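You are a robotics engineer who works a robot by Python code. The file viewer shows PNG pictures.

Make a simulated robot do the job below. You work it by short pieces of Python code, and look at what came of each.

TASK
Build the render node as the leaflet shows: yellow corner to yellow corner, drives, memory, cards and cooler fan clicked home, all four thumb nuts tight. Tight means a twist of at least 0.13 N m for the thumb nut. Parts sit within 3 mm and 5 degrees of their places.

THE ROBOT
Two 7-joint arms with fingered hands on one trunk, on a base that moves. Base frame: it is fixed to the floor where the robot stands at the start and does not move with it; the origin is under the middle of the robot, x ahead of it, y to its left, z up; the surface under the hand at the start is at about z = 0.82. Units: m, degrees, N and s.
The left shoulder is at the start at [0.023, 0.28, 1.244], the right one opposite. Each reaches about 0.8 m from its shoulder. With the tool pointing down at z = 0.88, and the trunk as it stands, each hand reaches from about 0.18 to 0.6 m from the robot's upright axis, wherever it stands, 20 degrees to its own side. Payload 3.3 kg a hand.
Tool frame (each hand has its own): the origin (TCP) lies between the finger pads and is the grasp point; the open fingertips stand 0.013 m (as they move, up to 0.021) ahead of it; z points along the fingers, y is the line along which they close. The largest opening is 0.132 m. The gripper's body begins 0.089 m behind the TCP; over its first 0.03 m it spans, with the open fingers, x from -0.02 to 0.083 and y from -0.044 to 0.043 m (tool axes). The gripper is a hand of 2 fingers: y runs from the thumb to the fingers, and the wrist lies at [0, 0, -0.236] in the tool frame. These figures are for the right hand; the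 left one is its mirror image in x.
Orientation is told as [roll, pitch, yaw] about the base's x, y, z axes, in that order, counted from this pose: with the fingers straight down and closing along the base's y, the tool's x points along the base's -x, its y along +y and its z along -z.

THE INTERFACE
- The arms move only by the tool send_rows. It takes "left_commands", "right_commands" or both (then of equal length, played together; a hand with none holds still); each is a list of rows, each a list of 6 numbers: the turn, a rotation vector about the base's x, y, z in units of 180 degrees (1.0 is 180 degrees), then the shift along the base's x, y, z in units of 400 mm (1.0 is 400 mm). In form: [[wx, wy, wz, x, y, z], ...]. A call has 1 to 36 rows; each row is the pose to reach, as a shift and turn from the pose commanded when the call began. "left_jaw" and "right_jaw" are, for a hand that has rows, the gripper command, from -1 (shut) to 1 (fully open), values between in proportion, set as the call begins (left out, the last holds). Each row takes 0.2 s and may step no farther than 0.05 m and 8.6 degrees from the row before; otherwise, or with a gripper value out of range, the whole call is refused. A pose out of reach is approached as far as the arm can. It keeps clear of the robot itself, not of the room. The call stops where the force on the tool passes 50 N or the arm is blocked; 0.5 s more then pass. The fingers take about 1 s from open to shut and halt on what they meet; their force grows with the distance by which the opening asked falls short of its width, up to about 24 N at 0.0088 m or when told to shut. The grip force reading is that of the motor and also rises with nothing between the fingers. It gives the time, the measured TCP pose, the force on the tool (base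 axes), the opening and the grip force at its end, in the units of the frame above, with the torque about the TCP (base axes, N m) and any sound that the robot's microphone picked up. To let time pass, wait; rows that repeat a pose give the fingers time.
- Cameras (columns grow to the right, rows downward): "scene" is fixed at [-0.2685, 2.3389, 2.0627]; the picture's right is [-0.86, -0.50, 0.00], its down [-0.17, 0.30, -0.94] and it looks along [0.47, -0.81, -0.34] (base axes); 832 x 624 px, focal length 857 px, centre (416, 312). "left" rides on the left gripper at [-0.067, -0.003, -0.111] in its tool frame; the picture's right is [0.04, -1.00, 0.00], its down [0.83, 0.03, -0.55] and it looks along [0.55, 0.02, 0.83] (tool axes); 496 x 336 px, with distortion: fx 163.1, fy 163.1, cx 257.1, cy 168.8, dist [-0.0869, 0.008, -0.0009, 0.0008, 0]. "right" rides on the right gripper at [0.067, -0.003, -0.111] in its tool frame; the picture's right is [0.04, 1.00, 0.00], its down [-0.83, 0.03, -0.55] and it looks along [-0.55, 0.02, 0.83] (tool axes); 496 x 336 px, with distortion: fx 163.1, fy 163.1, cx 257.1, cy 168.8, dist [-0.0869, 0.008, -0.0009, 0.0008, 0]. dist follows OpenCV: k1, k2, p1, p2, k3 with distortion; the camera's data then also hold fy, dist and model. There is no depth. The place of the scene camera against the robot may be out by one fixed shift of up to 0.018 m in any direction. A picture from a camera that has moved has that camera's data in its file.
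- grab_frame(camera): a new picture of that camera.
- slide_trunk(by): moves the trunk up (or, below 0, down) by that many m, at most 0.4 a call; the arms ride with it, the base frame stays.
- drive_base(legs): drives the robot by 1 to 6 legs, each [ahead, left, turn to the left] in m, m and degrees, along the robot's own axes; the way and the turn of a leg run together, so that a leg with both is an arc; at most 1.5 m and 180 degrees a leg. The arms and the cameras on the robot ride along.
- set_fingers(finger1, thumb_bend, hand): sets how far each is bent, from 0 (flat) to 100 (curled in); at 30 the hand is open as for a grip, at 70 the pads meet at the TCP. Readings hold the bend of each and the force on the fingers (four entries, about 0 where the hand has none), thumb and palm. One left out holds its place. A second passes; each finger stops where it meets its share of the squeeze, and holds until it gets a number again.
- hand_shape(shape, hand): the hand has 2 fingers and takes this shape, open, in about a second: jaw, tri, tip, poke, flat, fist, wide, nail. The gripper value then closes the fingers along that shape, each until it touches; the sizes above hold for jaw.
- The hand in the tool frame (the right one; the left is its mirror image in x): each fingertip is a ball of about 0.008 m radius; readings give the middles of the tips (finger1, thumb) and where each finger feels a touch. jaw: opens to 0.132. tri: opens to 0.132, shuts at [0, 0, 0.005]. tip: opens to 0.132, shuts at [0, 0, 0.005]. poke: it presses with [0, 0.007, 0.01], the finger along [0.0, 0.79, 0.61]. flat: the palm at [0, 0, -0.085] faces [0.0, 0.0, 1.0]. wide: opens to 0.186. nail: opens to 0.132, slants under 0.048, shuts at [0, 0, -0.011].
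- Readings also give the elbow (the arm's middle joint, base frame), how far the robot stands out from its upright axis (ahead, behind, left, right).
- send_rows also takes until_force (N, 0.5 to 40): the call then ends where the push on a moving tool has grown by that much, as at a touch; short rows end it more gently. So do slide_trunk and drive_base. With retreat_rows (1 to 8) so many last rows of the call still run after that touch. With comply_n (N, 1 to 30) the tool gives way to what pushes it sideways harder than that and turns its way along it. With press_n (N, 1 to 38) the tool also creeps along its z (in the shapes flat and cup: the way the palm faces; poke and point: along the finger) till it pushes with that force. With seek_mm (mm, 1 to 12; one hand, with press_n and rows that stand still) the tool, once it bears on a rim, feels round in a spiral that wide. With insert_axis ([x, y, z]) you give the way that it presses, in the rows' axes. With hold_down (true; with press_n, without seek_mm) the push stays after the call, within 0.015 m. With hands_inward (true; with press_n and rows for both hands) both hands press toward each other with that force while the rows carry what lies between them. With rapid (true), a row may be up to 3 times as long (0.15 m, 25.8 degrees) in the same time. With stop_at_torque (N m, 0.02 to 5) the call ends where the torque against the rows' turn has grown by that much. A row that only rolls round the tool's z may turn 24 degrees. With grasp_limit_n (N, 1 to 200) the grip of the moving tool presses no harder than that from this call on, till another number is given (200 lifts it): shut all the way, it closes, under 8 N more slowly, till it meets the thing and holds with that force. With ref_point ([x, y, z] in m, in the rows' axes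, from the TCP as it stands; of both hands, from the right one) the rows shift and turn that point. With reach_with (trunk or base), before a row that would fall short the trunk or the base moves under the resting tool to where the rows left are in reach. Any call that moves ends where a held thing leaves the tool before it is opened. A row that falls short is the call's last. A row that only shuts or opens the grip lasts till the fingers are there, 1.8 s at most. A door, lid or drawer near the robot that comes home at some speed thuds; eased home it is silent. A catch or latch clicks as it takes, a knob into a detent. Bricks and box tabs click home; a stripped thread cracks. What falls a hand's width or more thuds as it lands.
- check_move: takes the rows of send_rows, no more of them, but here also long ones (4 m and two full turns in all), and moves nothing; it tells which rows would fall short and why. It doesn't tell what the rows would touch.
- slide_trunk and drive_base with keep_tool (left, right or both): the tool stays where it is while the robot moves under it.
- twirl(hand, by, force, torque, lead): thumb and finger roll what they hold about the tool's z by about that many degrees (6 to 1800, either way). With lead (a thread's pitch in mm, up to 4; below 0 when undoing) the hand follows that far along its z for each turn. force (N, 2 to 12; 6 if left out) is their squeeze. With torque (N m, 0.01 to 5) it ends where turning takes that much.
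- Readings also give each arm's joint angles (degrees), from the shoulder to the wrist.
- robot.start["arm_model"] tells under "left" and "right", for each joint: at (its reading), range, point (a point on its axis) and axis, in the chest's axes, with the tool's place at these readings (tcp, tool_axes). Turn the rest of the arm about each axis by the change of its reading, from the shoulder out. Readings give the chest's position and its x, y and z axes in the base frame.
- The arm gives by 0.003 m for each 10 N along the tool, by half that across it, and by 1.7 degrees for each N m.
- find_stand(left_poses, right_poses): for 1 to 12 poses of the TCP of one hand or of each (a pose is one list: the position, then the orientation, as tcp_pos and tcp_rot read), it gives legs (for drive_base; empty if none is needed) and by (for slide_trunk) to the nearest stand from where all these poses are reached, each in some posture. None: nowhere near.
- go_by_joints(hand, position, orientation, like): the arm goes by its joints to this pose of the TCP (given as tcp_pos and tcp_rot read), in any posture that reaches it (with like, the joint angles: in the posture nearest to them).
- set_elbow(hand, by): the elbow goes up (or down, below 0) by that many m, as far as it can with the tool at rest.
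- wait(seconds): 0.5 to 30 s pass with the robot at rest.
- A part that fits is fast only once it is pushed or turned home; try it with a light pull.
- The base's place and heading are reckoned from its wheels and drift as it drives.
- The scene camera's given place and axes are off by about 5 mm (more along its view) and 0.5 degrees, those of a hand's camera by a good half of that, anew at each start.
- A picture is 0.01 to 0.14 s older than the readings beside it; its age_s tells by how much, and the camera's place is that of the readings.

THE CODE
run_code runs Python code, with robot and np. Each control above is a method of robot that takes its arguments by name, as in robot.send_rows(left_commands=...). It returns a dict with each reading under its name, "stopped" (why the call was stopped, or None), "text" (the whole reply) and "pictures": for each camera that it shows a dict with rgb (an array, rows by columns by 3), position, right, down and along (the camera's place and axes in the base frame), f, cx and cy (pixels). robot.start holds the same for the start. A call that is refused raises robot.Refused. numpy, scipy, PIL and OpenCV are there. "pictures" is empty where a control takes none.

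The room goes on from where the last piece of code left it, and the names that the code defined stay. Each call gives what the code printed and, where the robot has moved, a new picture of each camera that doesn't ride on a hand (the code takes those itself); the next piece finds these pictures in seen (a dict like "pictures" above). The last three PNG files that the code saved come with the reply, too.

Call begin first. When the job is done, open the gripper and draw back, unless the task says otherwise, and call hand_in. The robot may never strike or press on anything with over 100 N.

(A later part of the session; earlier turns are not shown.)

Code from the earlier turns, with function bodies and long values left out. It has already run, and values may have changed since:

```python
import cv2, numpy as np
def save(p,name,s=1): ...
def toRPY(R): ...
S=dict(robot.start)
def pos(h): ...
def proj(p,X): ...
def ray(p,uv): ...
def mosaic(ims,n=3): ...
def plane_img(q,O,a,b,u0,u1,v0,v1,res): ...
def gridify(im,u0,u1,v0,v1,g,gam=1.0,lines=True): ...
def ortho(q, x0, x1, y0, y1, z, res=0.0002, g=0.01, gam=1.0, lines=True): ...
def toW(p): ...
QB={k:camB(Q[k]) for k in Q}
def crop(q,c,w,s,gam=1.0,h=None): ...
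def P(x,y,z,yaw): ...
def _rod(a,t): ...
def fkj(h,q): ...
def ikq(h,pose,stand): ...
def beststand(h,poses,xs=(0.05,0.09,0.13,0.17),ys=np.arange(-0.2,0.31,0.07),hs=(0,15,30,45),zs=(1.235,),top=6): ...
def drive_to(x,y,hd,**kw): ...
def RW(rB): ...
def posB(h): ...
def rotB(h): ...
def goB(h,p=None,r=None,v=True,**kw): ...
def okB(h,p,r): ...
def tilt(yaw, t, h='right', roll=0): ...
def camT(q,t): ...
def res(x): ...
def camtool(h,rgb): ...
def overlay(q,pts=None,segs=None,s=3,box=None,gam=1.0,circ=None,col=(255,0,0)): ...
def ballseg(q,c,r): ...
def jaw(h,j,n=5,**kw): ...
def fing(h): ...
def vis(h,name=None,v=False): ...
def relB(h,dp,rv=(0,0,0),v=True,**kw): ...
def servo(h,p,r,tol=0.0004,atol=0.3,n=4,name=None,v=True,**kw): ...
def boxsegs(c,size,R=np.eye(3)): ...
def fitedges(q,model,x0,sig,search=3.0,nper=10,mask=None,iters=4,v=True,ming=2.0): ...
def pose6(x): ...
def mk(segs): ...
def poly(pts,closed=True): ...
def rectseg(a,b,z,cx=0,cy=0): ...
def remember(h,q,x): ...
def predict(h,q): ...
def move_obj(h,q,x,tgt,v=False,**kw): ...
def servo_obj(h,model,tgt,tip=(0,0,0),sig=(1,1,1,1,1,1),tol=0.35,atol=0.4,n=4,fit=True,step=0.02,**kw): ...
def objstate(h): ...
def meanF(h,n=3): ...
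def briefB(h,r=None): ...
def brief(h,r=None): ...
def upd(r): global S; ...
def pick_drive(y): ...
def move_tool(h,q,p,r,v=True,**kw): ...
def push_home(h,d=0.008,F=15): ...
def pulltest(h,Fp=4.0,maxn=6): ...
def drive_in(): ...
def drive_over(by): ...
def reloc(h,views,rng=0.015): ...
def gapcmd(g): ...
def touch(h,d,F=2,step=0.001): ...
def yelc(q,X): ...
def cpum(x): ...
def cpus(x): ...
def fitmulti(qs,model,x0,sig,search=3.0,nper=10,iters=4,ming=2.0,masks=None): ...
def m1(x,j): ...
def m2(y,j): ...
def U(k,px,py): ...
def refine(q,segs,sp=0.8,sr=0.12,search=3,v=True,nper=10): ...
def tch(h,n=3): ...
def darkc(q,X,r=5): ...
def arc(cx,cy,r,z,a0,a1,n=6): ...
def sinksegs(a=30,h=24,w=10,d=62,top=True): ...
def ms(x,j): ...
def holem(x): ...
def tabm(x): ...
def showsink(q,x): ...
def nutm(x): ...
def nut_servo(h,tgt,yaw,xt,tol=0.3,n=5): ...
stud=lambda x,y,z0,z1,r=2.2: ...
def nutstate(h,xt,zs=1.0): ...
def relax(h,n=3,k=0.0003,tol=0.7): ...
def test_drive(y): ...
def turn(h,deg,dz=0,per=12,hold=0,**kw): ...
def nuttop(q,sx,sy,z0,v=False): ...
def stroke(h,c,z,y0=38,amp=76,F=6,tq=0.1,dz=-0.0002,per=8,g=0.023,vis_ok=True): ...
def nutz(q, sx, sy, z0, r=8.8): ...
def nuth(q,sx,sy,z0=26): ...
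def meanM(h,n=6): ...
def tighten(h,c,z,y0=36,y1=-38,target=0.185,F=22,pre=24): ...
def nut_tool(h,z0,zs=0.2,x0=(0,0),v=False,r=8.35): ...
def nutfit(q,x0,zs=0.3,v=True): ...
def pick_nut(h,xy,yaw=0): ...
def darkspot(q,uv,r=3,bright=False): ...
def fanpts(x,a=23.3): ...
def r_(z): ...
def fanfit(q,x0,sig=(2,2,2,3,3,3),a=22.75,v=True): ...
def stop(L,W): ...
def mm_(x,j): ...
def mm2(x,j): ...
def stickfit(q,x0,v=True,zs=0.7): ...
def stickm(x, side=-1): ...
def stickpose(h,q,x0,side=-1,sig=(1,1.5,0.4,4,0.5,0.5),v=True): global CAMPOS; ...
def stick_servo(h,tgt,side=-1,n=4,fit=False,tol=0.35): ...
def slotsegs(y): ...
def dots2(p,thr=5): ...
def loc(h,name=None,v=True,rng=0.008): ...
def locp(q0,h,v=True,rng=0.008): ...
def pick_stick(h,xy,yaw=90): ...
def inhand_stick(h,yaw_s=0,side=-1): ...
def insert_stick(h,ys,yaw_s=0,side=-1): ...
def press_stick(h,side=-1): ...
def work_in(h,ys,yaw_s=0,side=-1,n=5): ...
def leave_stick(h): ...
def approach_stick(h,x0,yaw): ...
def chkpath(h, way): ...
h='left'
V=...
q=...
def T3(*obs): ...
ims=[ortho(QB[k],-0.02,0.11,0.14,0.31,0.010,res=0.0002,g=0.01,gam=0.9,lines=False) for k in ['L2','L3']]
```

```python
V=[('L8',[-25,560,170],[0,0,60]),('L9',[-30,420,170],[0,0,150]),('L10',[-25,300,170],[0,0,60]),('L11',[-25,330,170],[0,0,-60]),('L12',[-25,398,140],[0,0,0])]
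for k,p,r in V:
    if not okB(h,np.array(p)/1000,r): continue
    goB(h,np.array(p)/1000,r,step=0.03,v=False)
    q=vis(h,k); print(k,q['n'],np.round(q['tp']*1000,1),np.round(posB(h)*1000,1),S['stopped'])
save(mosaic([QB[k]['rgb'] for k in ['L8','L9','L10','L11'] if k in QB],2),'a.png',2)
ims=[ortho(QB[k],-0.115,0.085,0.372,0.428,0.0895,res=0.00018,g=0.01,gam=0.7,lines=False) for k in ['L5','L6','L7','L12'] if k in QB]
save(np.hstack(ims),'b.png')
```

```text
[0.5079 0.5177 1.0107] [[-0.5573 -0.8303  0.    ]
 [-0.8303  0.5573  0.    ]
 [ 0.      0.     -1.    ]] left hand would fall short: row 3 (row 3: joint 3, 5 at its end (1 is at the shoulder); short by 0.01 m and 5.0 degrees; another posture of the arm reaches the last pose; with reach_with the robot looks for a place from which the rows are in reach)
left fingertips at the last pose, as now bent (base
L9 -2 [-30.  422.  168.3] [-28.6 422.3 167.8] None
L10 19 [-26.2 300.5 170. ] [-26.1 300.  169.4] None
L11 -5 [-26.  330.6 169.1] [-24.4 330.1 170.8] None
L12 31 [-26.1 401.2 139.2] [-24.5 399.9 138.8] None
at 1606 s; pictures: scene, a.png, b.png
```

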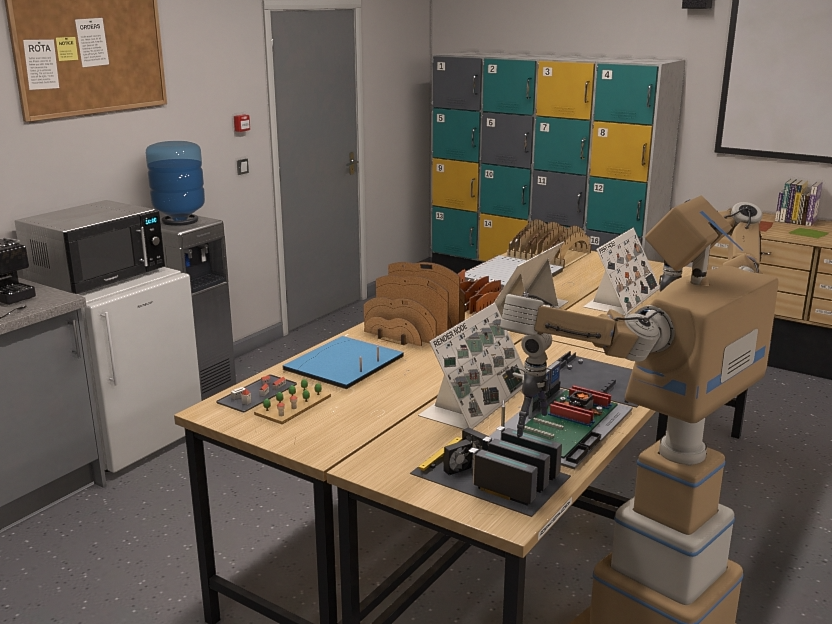

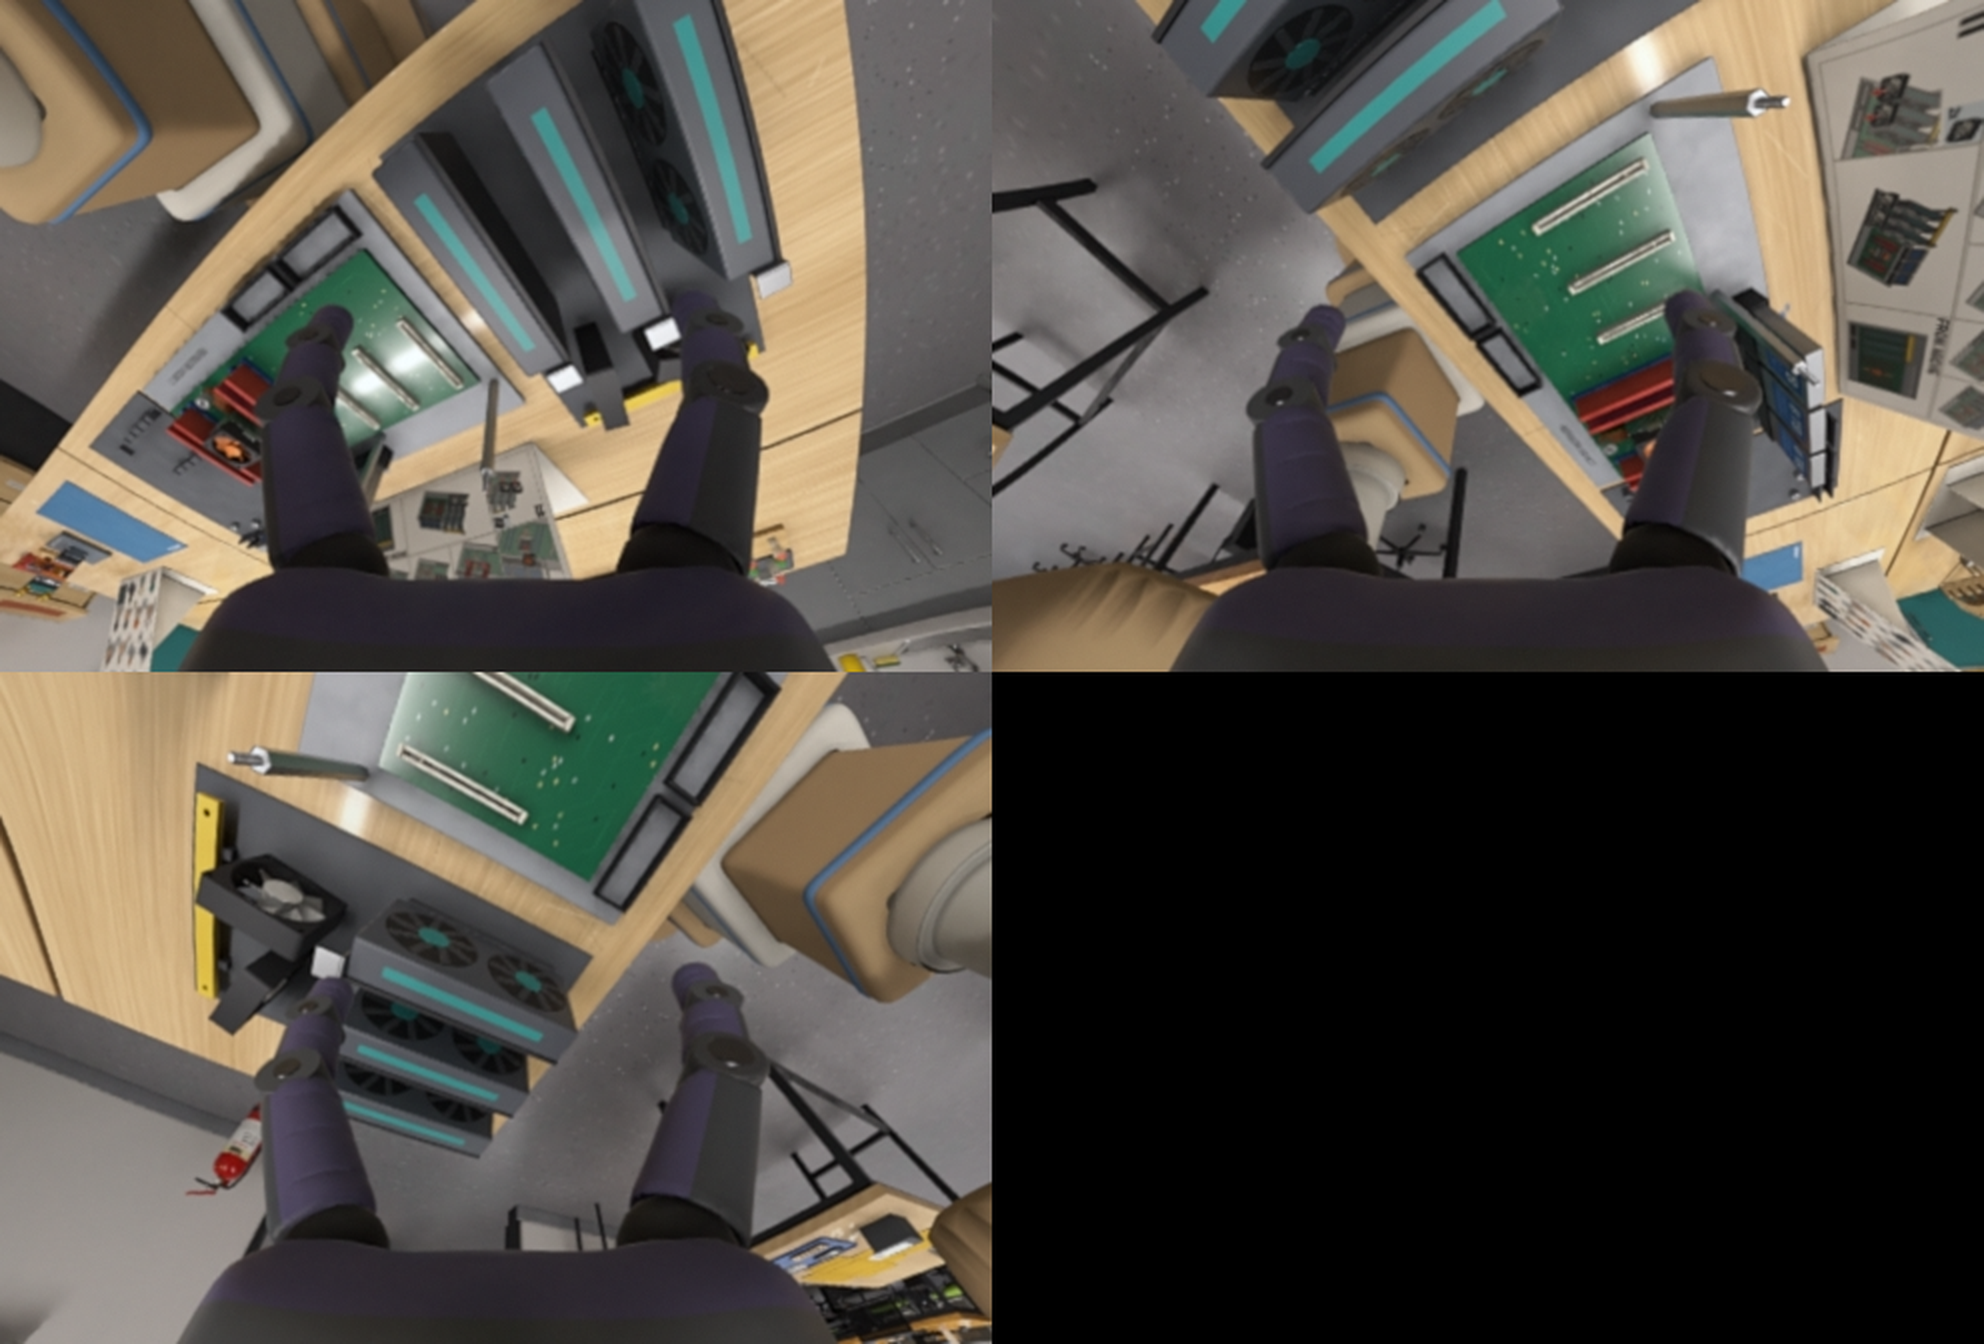

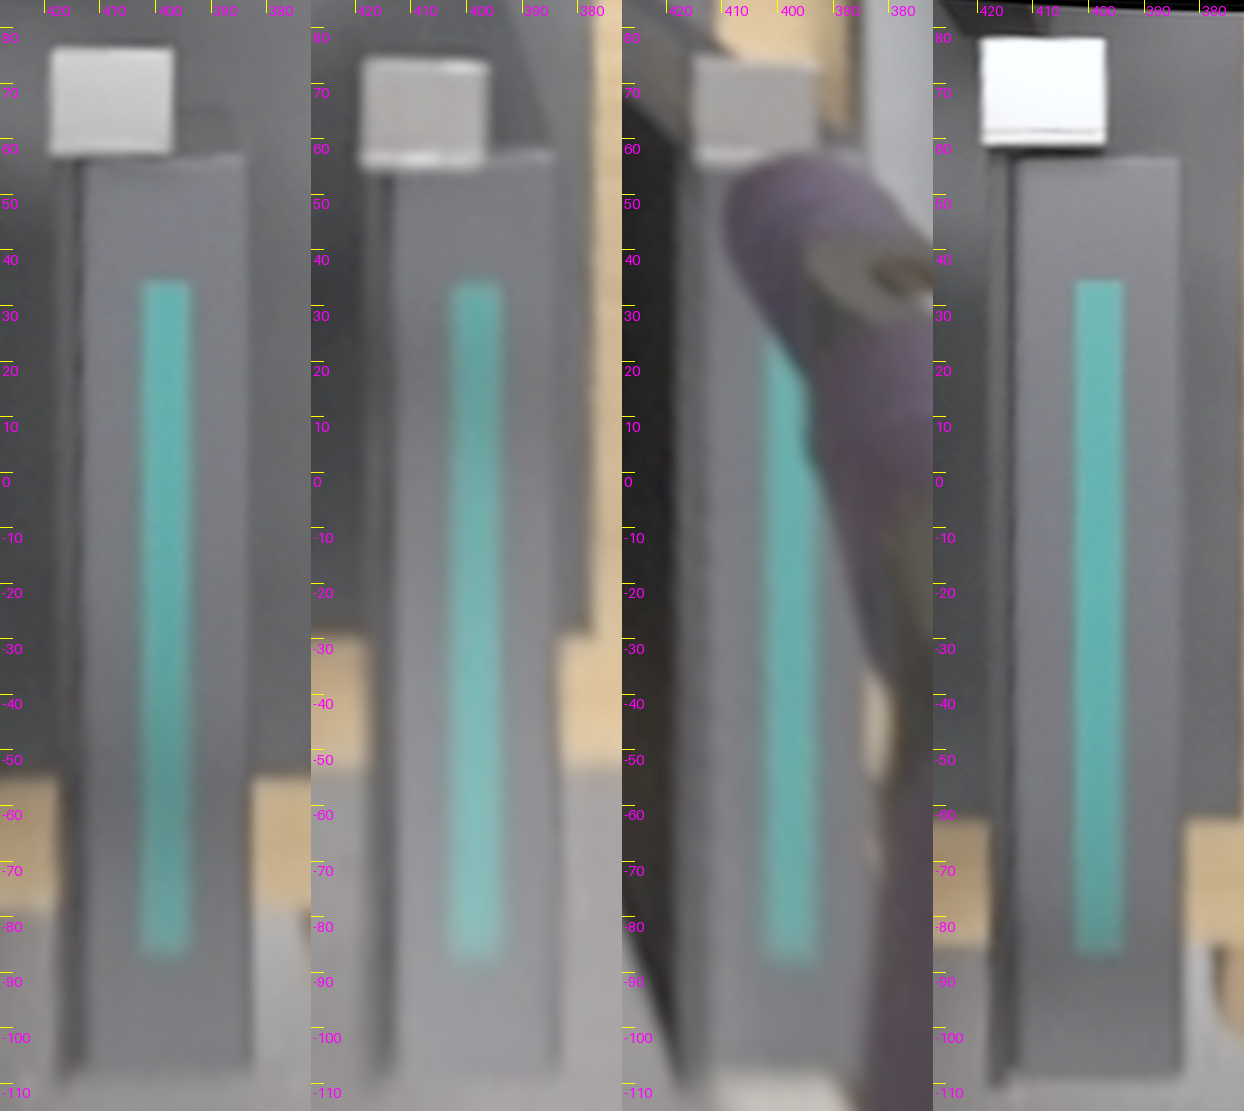

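```python
ims=[]
for k,y in [('L2',0.3833),('L4',0.3833),('L11',0.3833),('L7',0.4178),('L9',0.4178),('L1',0.3833)]:
    im=plane_img(QB[k],np.array([0,y,0]),np.array([1.,0,0]),np.array([0,0,1.]),-0.12,0.085,0.105,-0.03,0.0003)
    ims.append(gridify(im,-0.12,0.085,0.105,-0.03,0.01,gam=0.5,lines=False))
save(mosaic(ims,2),'a.png')
sc=seen['scene']; save(crop(sc,(505,465),130,9,0.55,110),'b.png')
```

```text
at 1606 s; pictures: a.png, b.png
```

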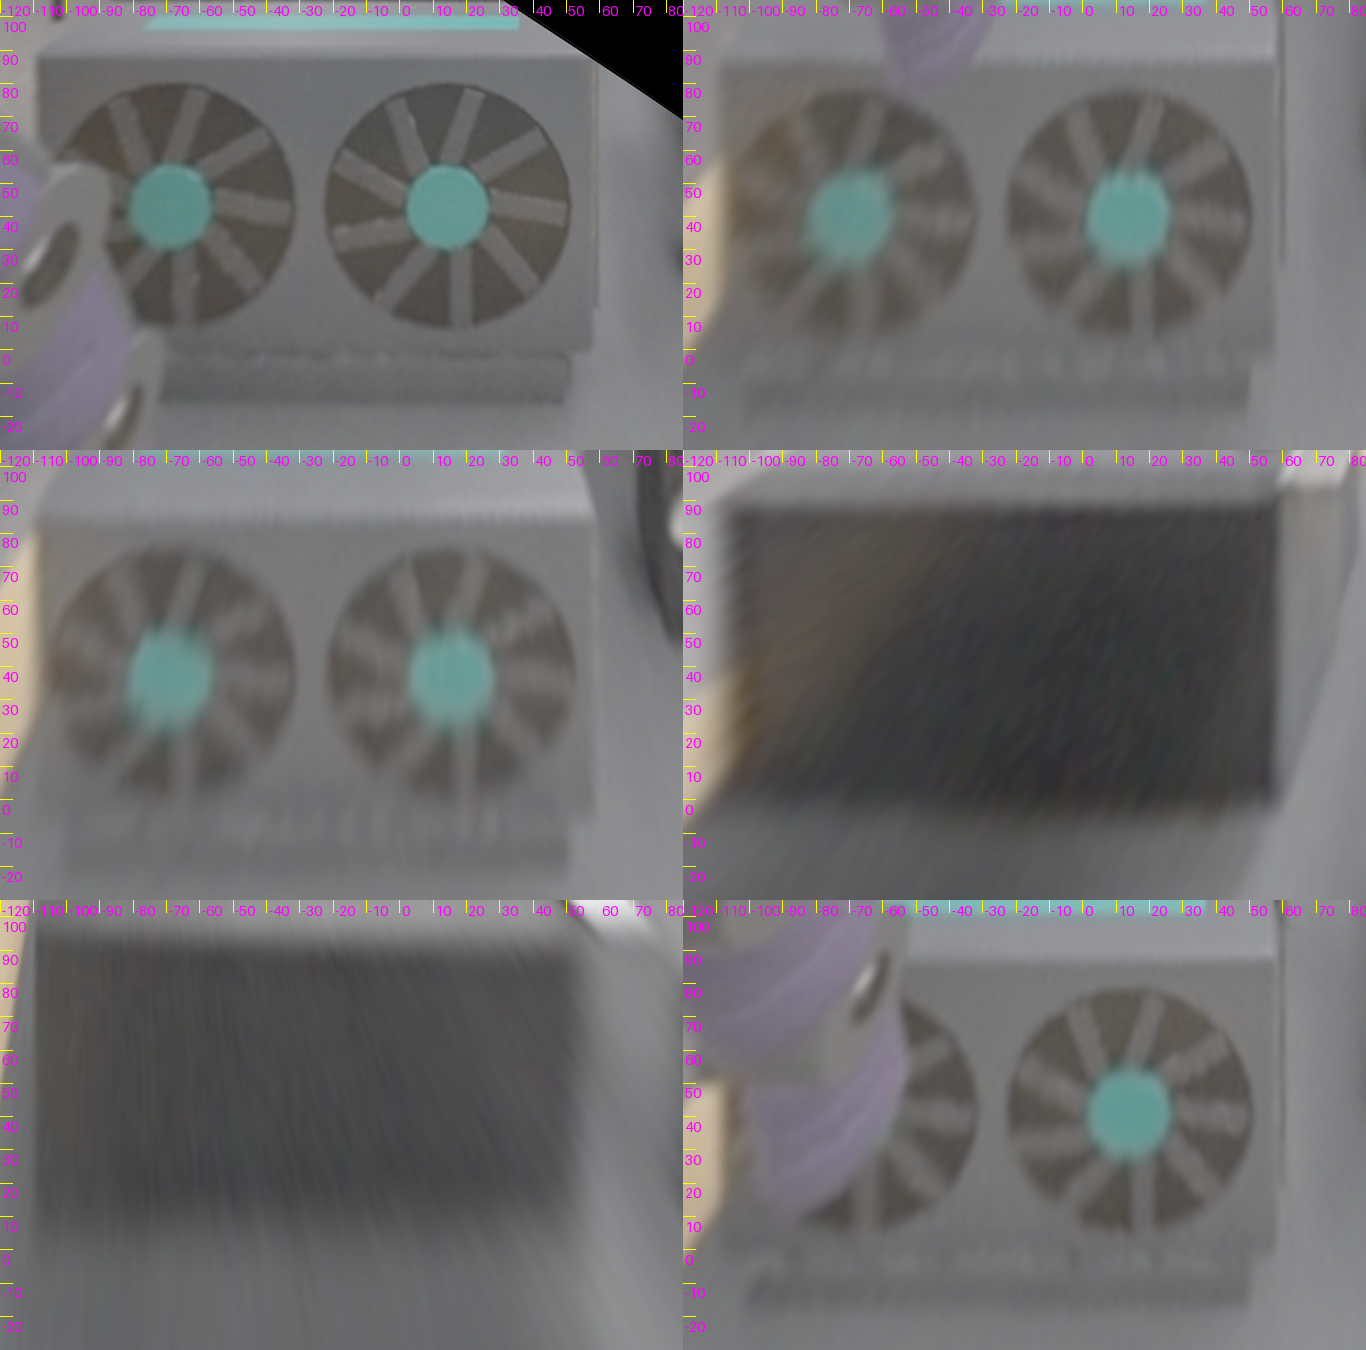

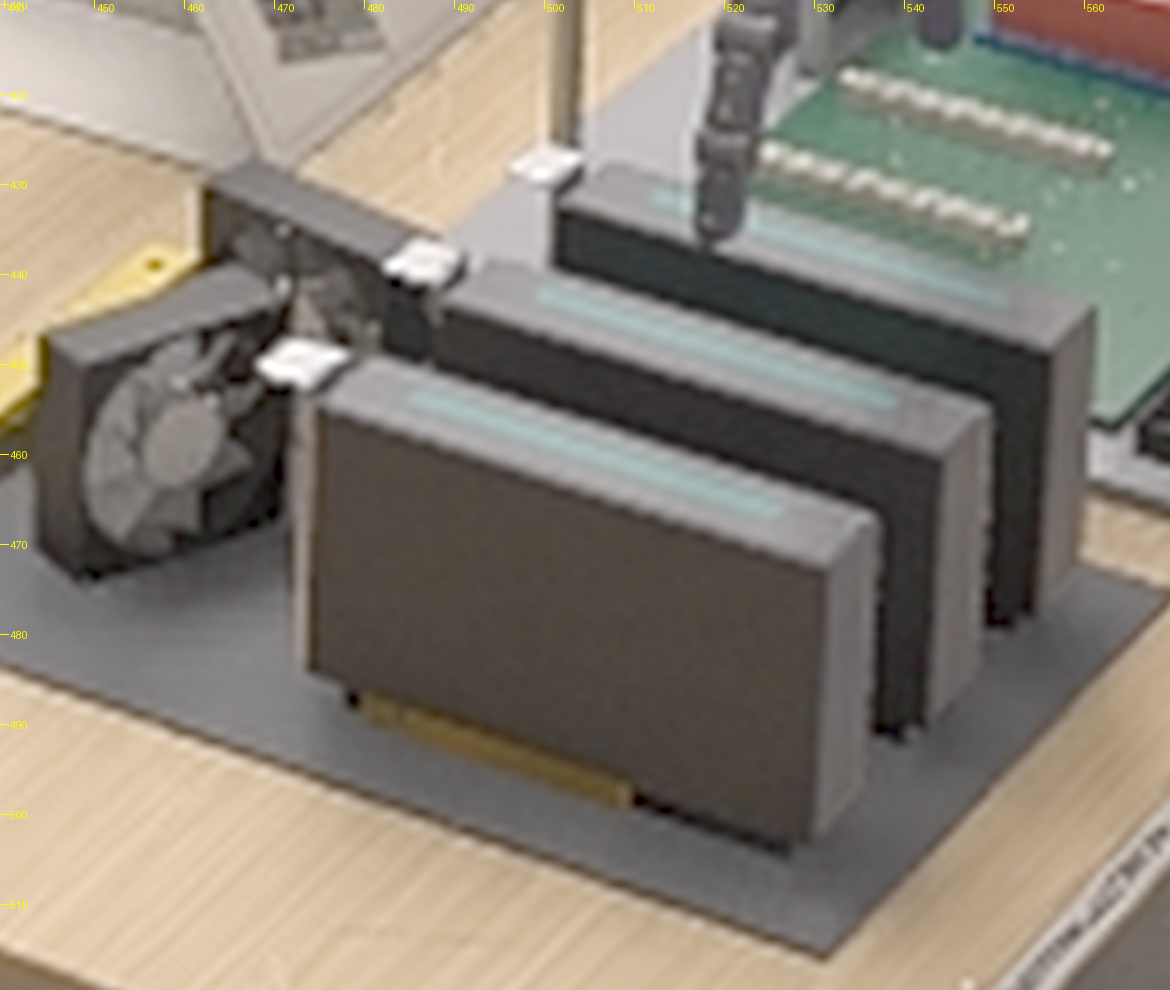

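```python
goB(h,np.array([-25,398,175])/1000,[0,0,0],step=0.03,v=False)
for p,r in [([-50,690,30],[0,0,0]),([-50,690,30],[0,0,45]),([-20,640,30],[0,0,90]),([-50,690,170],[0,0,0]),([-50,680,30],[-20,0,0]),([-50,660,60],[-25,0,0])]:
    print(p,r,okB(h,np.array(p)/1000,r), round(ikq(h,P(*(np.array(p)/1000),r[2]),(0.141,0.118,-14.7,1.29))[0]))
```

```text
[-50, 690, 30] [0, 0, 0] True 1
[-50, 690, 30] [0, 0, 45] True 24
[-20, 640, 30] [0, 0, 90] True 23
[0.4918 0.6491 1.0107] [[-0.9977  0.0675  0.    ]
 [ 0.0675  0.9977  0.    ]
 [ 0.      0.     -1.    ]] left hand would fall short: row 2, 3 (row 2: joint 3, 5 at its end (1 is at the shoulder); short by 0.062 m and 0.0 degrees; another posture of the arm reaches the last pose; with reach_with the robot looks for a place from which the rows are in reach)
left fingertips at the last pose, as now bent (
[-50, 690, 170] [0, 0, 0] False -21
[0.4911 0.6391 0.8707] [[-0.9977  0.0634 -0.0231]
 [ 0.0675  0.9375 -0.3412]
 [ 0.     -0.342  -0.9397]] left hand would fall short: row 4 (row 4: joint 7 at its end (1 is at the shoulder); short by 0.049 m and 3.0 degrees; another posture of the arm reaches the last pose; with reach_with the robot looks for a place from which the rows are in reach)
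left fingertips at the last pose, as now bent (base f
[-50, 680, 30] [-20, 0, 0] False 3
[0.4897 0.6192 0.9007] [[-0.9977  0.0612 -0.0285]
 [ 0.0675  0.9042 -0.4217]
 [ 0.     -0.4226 -0.9063]] left hand would fall short: row 3 (row 3: joint 7 at its end (1 is at the shoulder); short by 0.045 m and 4.0 degrees; another posture of the arm reaches the last pose; with reach_with the robot looks for a place from which the rows are in reach)
left fingertips at the last pose, as now bent (base f
[-50, 660, 60] [-25, 0, 0] False 8
at 1607 s; pictures: scene
```

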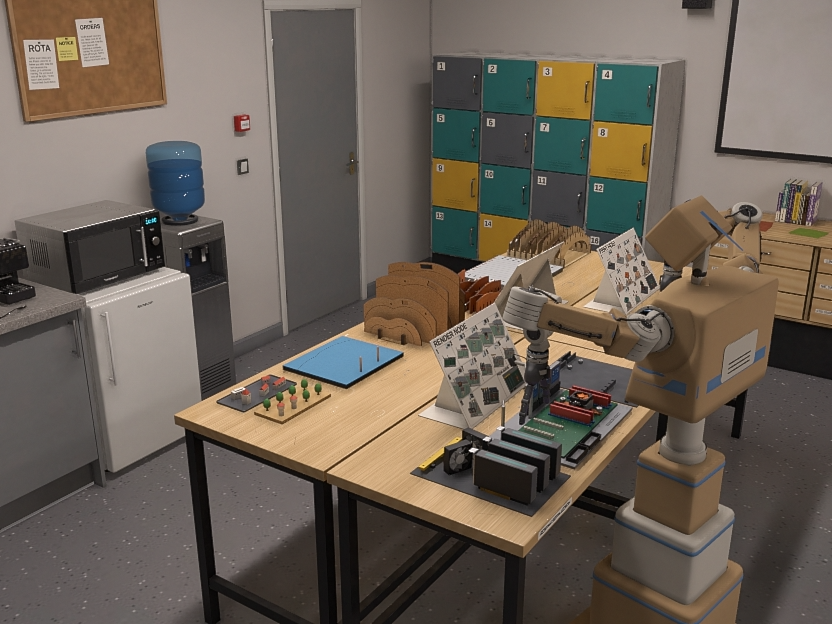

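```python
def chkpath(h,way):
    rows=[]; p0=pos(h); pp,yy=p0,0
    for p,dy in way:
        p1=toW(np.array(p)/1000); n=int(max(1,np.ceil(np.linalg.norm(p1-pp)/0.05),np.ceil(abs(dy-yy)/15)))
        for i in range(1,n+1):
            rows.append([0,0,float((yy+(dy-yy)*i/n)/180)]+[float(a) for a in (pp+(p1-pp)*i/n-p0)/0.4])
        pp,yy=p1,dy
    c=robot.check_move(**{h+'_commands':rows}); print(len(rows),c['text'][:330]); return 'every row' in c['text']
if chkpath(h,[([20,520,135],45),([10,640,125],90),([0,640,20],90)]):
    goB(h,np.array([20,520,135])/1000,[0,0,45],step=0.03)
    goB(h,np.array([10,640,125])/1000,[0,0,90],step=0.03)
    q=vis(h,'L13')
    goB(h,np.array([0,640,20])/1000,[0,0,90],step=0.02,until_force=4)
    q=vis(h,'L14'); save(q,'a.png',2.5)
```

```text
9 every row is in reach
left fingertips at the last pose, as now bent (base frame): [[0.467, 0.599, 0.856], [0.615, 0.589, 0.856]]
l t 1608.4 B [ 21.6 520.8 135.8] [ 0.2  0.2 45.2] F [-0.8 -0.3  0.1] M [-0.03 -0.   -0.01] gap 0.132 gf 0.0  
l t 1610.1 B [ 10.3 640.6 123.5] [ 0.3  0.  89.8] F [-0.5  0.6  0.8] M [ 0.    0.   -0.01] gap 0.132 gf 0.2  
l t 1615.5 B [  1.  636.2  20.8] [-0.4 -0.5 90.2] F [-0.7  0.5 -0.1] M [ 0.02 -0.01 -0.01] gap 0.132 gf 0.0
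at 1616 s; pictures: scene, a.png
```

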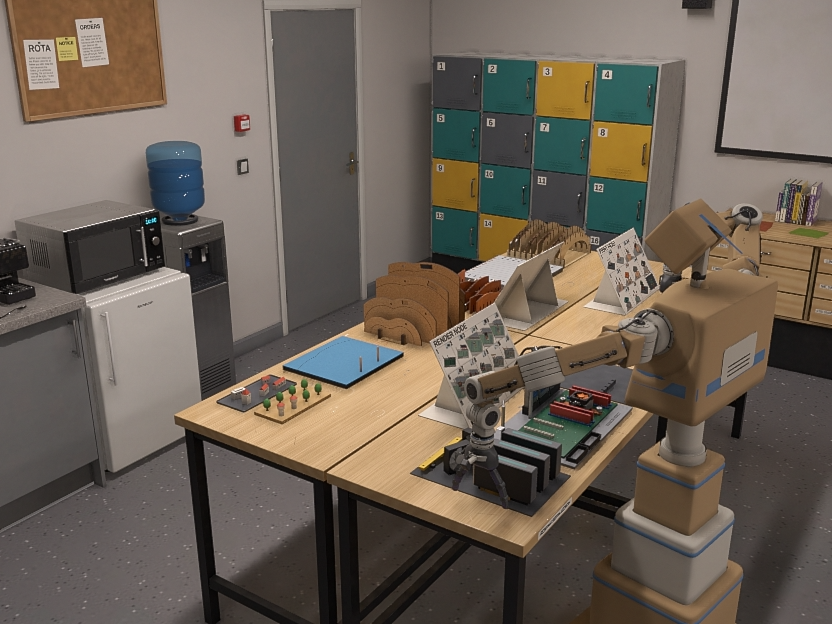

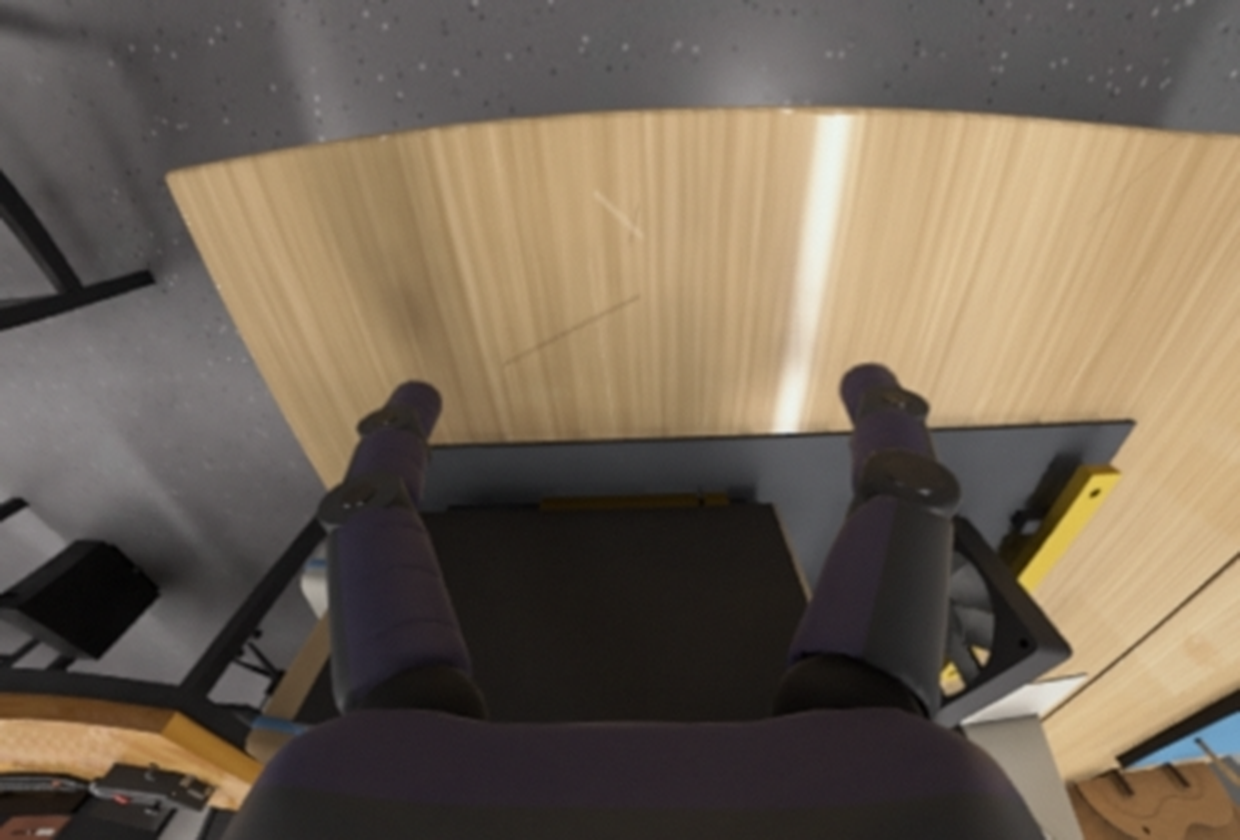

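```python
ims=[]
for k,y in [('L14',0.5646),('L14',0.5678),('L13',0.5678)]:
    im=plane_img(QB[k],np.array([0,y,0]),np.array([1.,0,0]),np.array([0,0,1.]),-0.12,0.085,0.035,-0.025,0.00015)
    ims.append(gridify(im,-0.12,0.085,0.035,-0.025,0.01,gam=0.4,lines=False))
save(np.vstack(ims),'a.png')
goB(h,np.array([10,640,125])/1000,[0,0,90],step=0.03)
goB(h,np.array([20,520,135])/1000,[0,0,45],step=0.03)
goB(h,np.array([-25,400,140])/1000,[0,0,0],step=0.03)
for p,r in [([-110,40,130],[0,0,50]),([-110,0,130],[0,0,55]),([-130,-30,130],[0,0,55]),([-60,-30,130],[0,0,70])]:
    print(p,r,okB('right',np.array(p)/1000,r))
```

```text
l t 1616.8 B [ 11.3 642.1 123.6] [-0.1  0.2 90. ] F [ 0.3 -0.1  1.1] M [-0.02  0.03  0.01] gap 0.132 gf 0.0  
l t 1618.5 B [ 17.5 519.1 136.5] [ 0.4 -0.2 44.7] F [0.6 0.4 0. ] M [ 0.   -0.02  0.01] gap 0.132 gf 0.1  
l t 1620.8 B [-26.  398.2 140.5] [-0.4  0.1  0.4] F [-0.3 -0.4 -0.5] M [ 0.01 -0.03  0.01] gap 0.132 gf 0.1  
[-110, 40, 130] [0, 0, 50] True
[-110, 0, 130] [0, 0, 55] True
[-130, -30, 130] [0, 0, 55] True
[-60, -30, 130] [0, 0, 70] True
at 1621 s; pictures: scene, a.png
```

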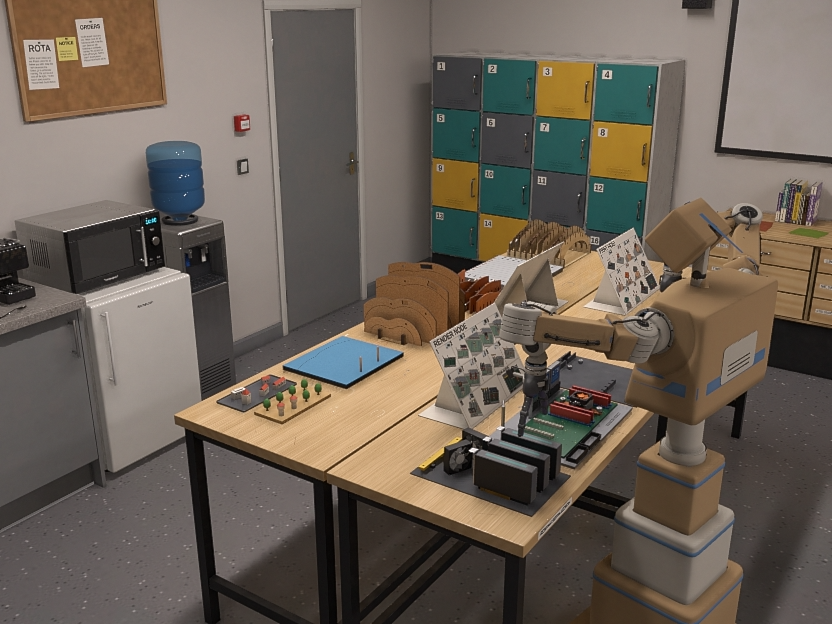

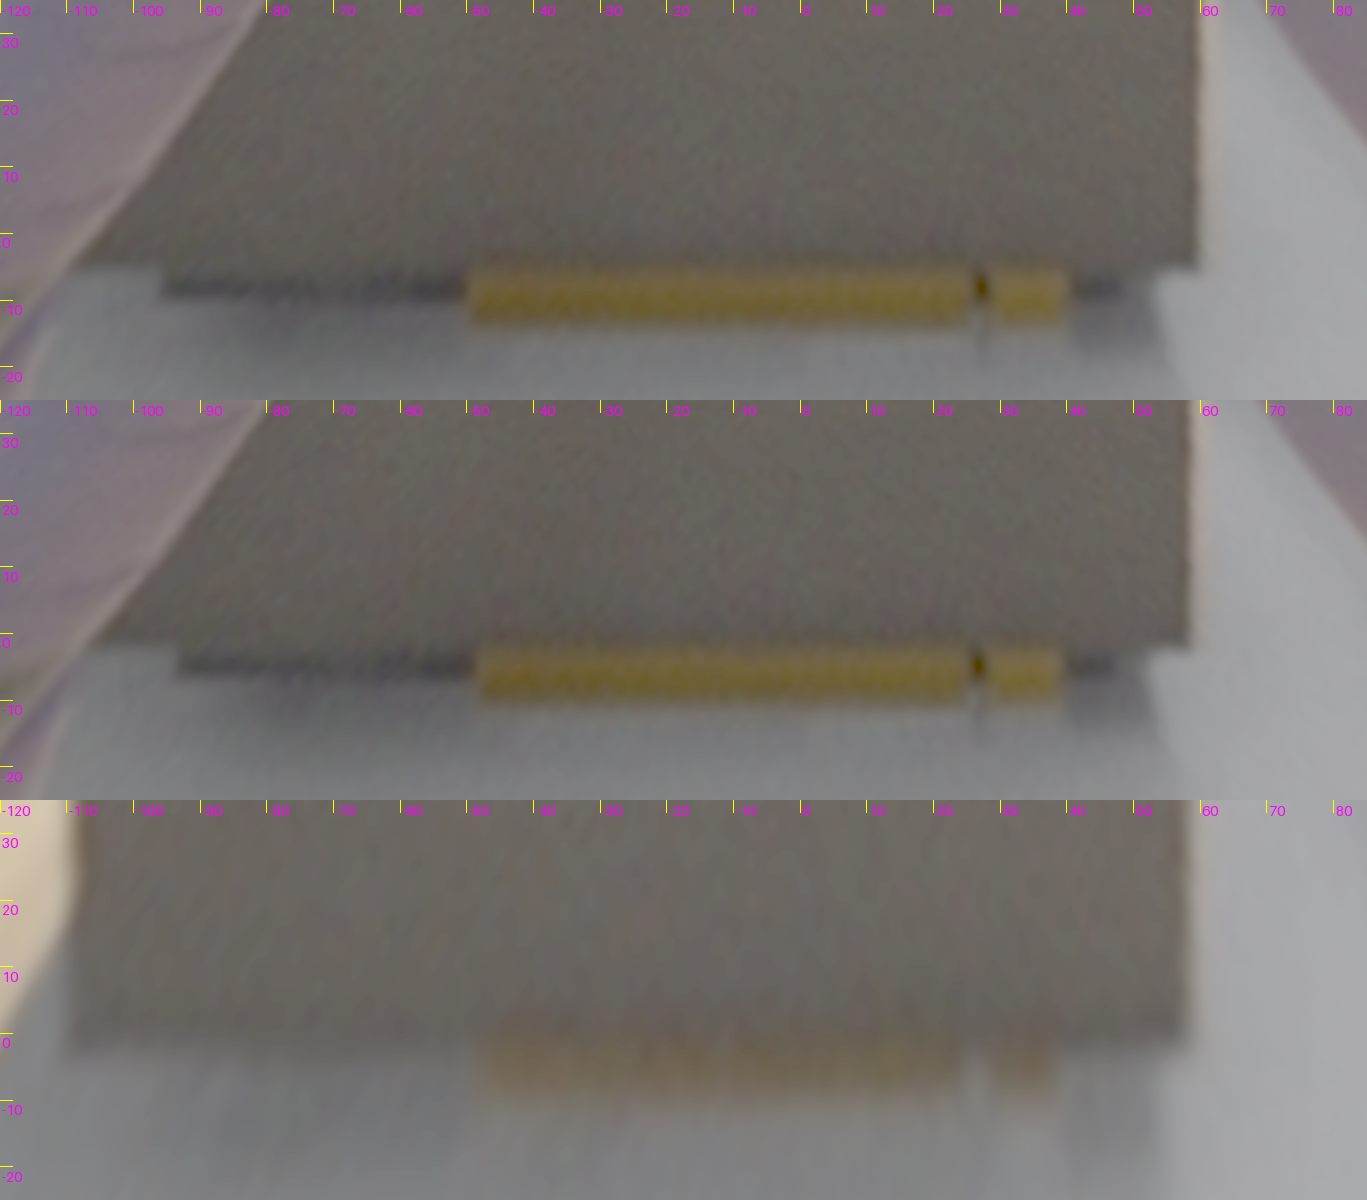

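```python
def cardtop(p):
    # p: stripe half len, half width, shroud half width, shroud half len, tab x0,x1,y0,y1,z
    sg=rectseg(p[0],p[1],0)+[((-p[3],-p[2],0),(p[3],-p[2],0))]+[((-p[3],-p[2],0),(-p[3],p[2],0))]
    sg+=poly([(p[4],p[6],p[8]),(p[5],p[6],p[8]),(p[5],p[7],p[8]),(p[4],p[7],p[8])])
    return sg
p0=[60.6,4.3,14.9,82.5,84,102,-1,21,5.6]
qs=[QB[k] for k in ['L5','L6','L12','L4']]
x=fitmulti(qs,lambda x,j:mk(cardtop(x[6:]))(x[:6]),[-26.1,398.1,89.4,0,0,0]+p0,[1,1,1,0.1,0.1,0.5]+[1]*9,search=2.5,nper=8)
CP=x[6:].copy(); C1=x[:6].copy()
cardm=mk(cardtop(CP))
goB('right',np.array([-130,-100,200])/1000,[0,0,40],step=0.03)
goB('right',np.array([-110,0,130])/1000,[0,0,55],step=0.03)
qr=vis('right','R1',v=True); print(qr['tp'],posB('right'))
save(qr,'a.png',2)
save(overlay(QB['L12'],segs=cardm(C1),s=4,box=(200,10,120,210),gam=0.7),'b.png')
```

```text
fit n [80, 79, 80, 65] rms px 0.29 x [-26.17 398.09  89.38   0.03   0.02   0.16  60.46   4.21  14.83  83.29  84.36 102.66  -1.39  19.91   5.7 ] sd [0.13 0.06 0.19 0.1  0.09 0.08 0.12 0.06 0.15 0.23 0.15 0.15 0.15 0.16 0.26]
r t 1623.6 B [-130.4 -100.4  197.2] [-0.1 -0.2 40.3] F [-0.   0.4 -0.6] M [-0.01 -0.01  0.  ] gap 0.1311 gf 0.1  
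r t 1625.1 B [-111.6    0.4  132.1] [ 0.2  0.2 55.1] F [-1.   0.  -0.1] M [0.02 0.   0.04] gap 0.1311 gf 0.0  
pnp n 13 / 26 rms 0.28 dC mm [-0.47  1.58  0.87] drot [ 0.04 -0.01  0.05]
[-0.1115  0.0014  0.1324] [-0.1116  0.0004  0.1321]
at 1625 s; pictures: scene, a.png, b.png
```

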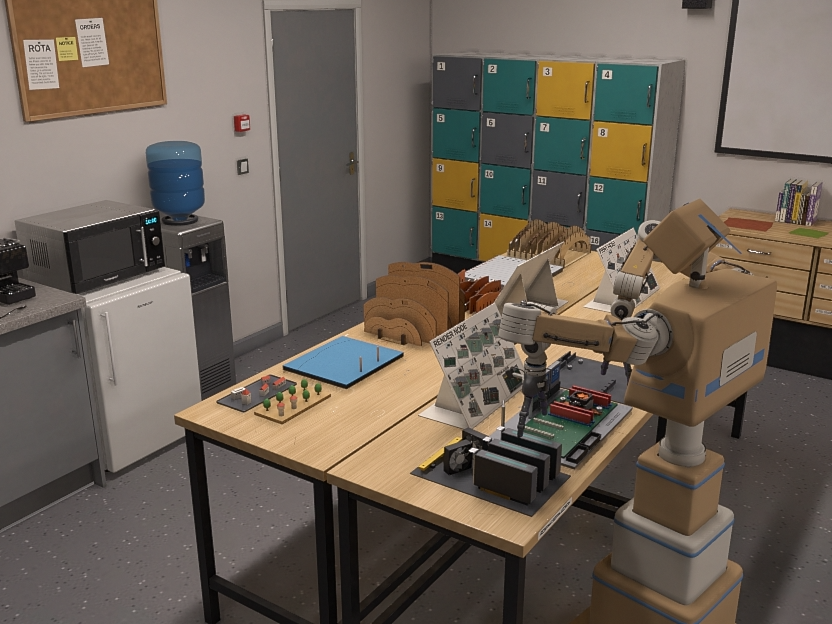

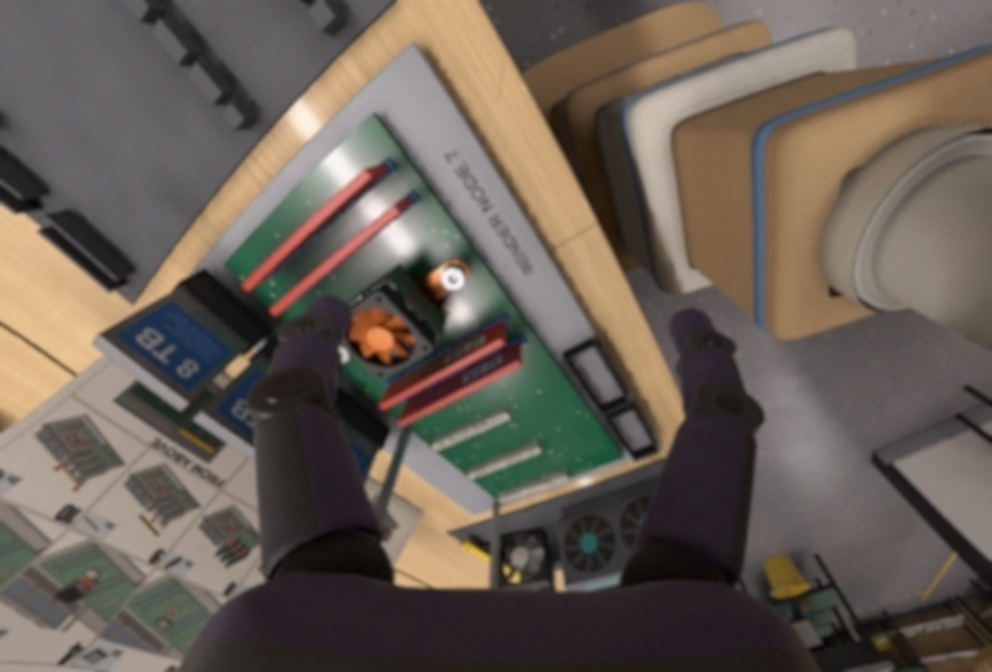

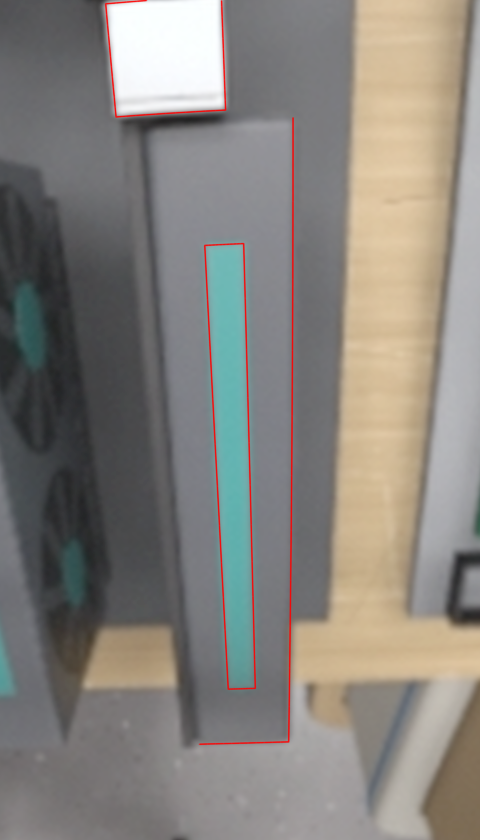

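```python
h='left'
cardin=mk(rectseg(CP[0],CP[1],0)+[((-CP[3],-CP[2],0),(-25,-CP[2],0)),((25,-CP[2],0),(CP[3]-2,-CP[2],0)),((-CP[3],-CP[2],0),(-CP[3],CP[2],0)),((CP[4],CP[6],CP[8]),(CP[4],CP[7],CP[8]))])
def cardfit(q,x0,sig=(2,2,1.5,0.02,0.02,1),v=True): return fitedges(q,cardin,x0,sig,nper=8,search=2.5,v=v)
def approach_card(h,x0):
    jaw(h,gapcmd(0.047),n=4,grasp_limit_n=200)
    goB(h,np.array([x0[0]+1,x0[1]+2.5,118])/1000,[0,0,0],step=0.02)
    q=vis(h); x=cardfit(q,x0)
    tg=lambda x:(pose6(x)[0]+pose6(x)[1]@np.array([1,2.45,-3.3])/1000)
    move_tool(h,q,tg(x)+[0,0,0.021],[0,0,x[5]],step=0.006,hold=1,v=False)
    q=vis(h); x=cardfit(q,x)
    move_tool(h,q,tg(x),[0,0,x[5]],step=0.003,until_force=2.5)
    for i in range(5):
        q=vis(h); x=cardfit(q,x,v=False); e=(tg(x)-q['tp'])*1000; a=toRPY(q['tR']); print('  err',np.round(e,2),np.round(a-[0,0,x[5]],2),q['n'])
        if abs(e[0])<1 and abs(e[1])<0.7 and abs(e[2])<1 and abs(a[2]-x[5])<0.6 and abs(a[0])<0.4: break
        if i<4: move_tool(h,q,tg(x),[0,0,x[5]],step=0.003,hold=1,v=False)
    return q,x
q,x=approach_card(h,C1)
fing(h)
save(overlay(q,segs=cardin(x),s=3,box=(130,0,260,280),gam=0.7),'a.png')
```

```text
l t 1629.0 B [-22.8 400.6 119.1] [ 0.3  0.4 -0. ] F [0.3 0.2 0. ] M [-0.01 -0.   -0.03] gap 0.0464 gf 0.0  
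fit n 64 / 64 rms px 0.27 x [-25.55 398.06  89.95   0.03   0.02   0.42] sd [0.05 0.08 0.16 0.02 0.02 0.09]
fit n 64 / 64 rms px 0.27 x [-25.92 398.04  90.2    0.03   0.02   0.46] sd [0.05 0.07 0.15 0.02 0.02 0.09]
l t 1631.5 B [-24.9 401.5  85.2] [ 0.4 -0.1  0.5] F [-0.3  0.5  0.8] M [-0.03  0.02  0.  ] gap 0.0464 gf 0.0  
  err [ 0.64 -1.74  1.82] [ 0.33 -0.06 -0.06] 26
  err [-0.25  0.62  0.4 ] [-0.17 -0.27 -0.07] 25
1632.0 jaw gap 0.0464 gf 0.0 tips [[1.0, 30.3, 4.7], [0.2, -31.3, 4.6]] bend [56.0, 56.0] ff [0.1, 0.0, 0.0, 0.1, 0.1, 0.1] {}
at 1632 s; pictures: scene, a.png
```

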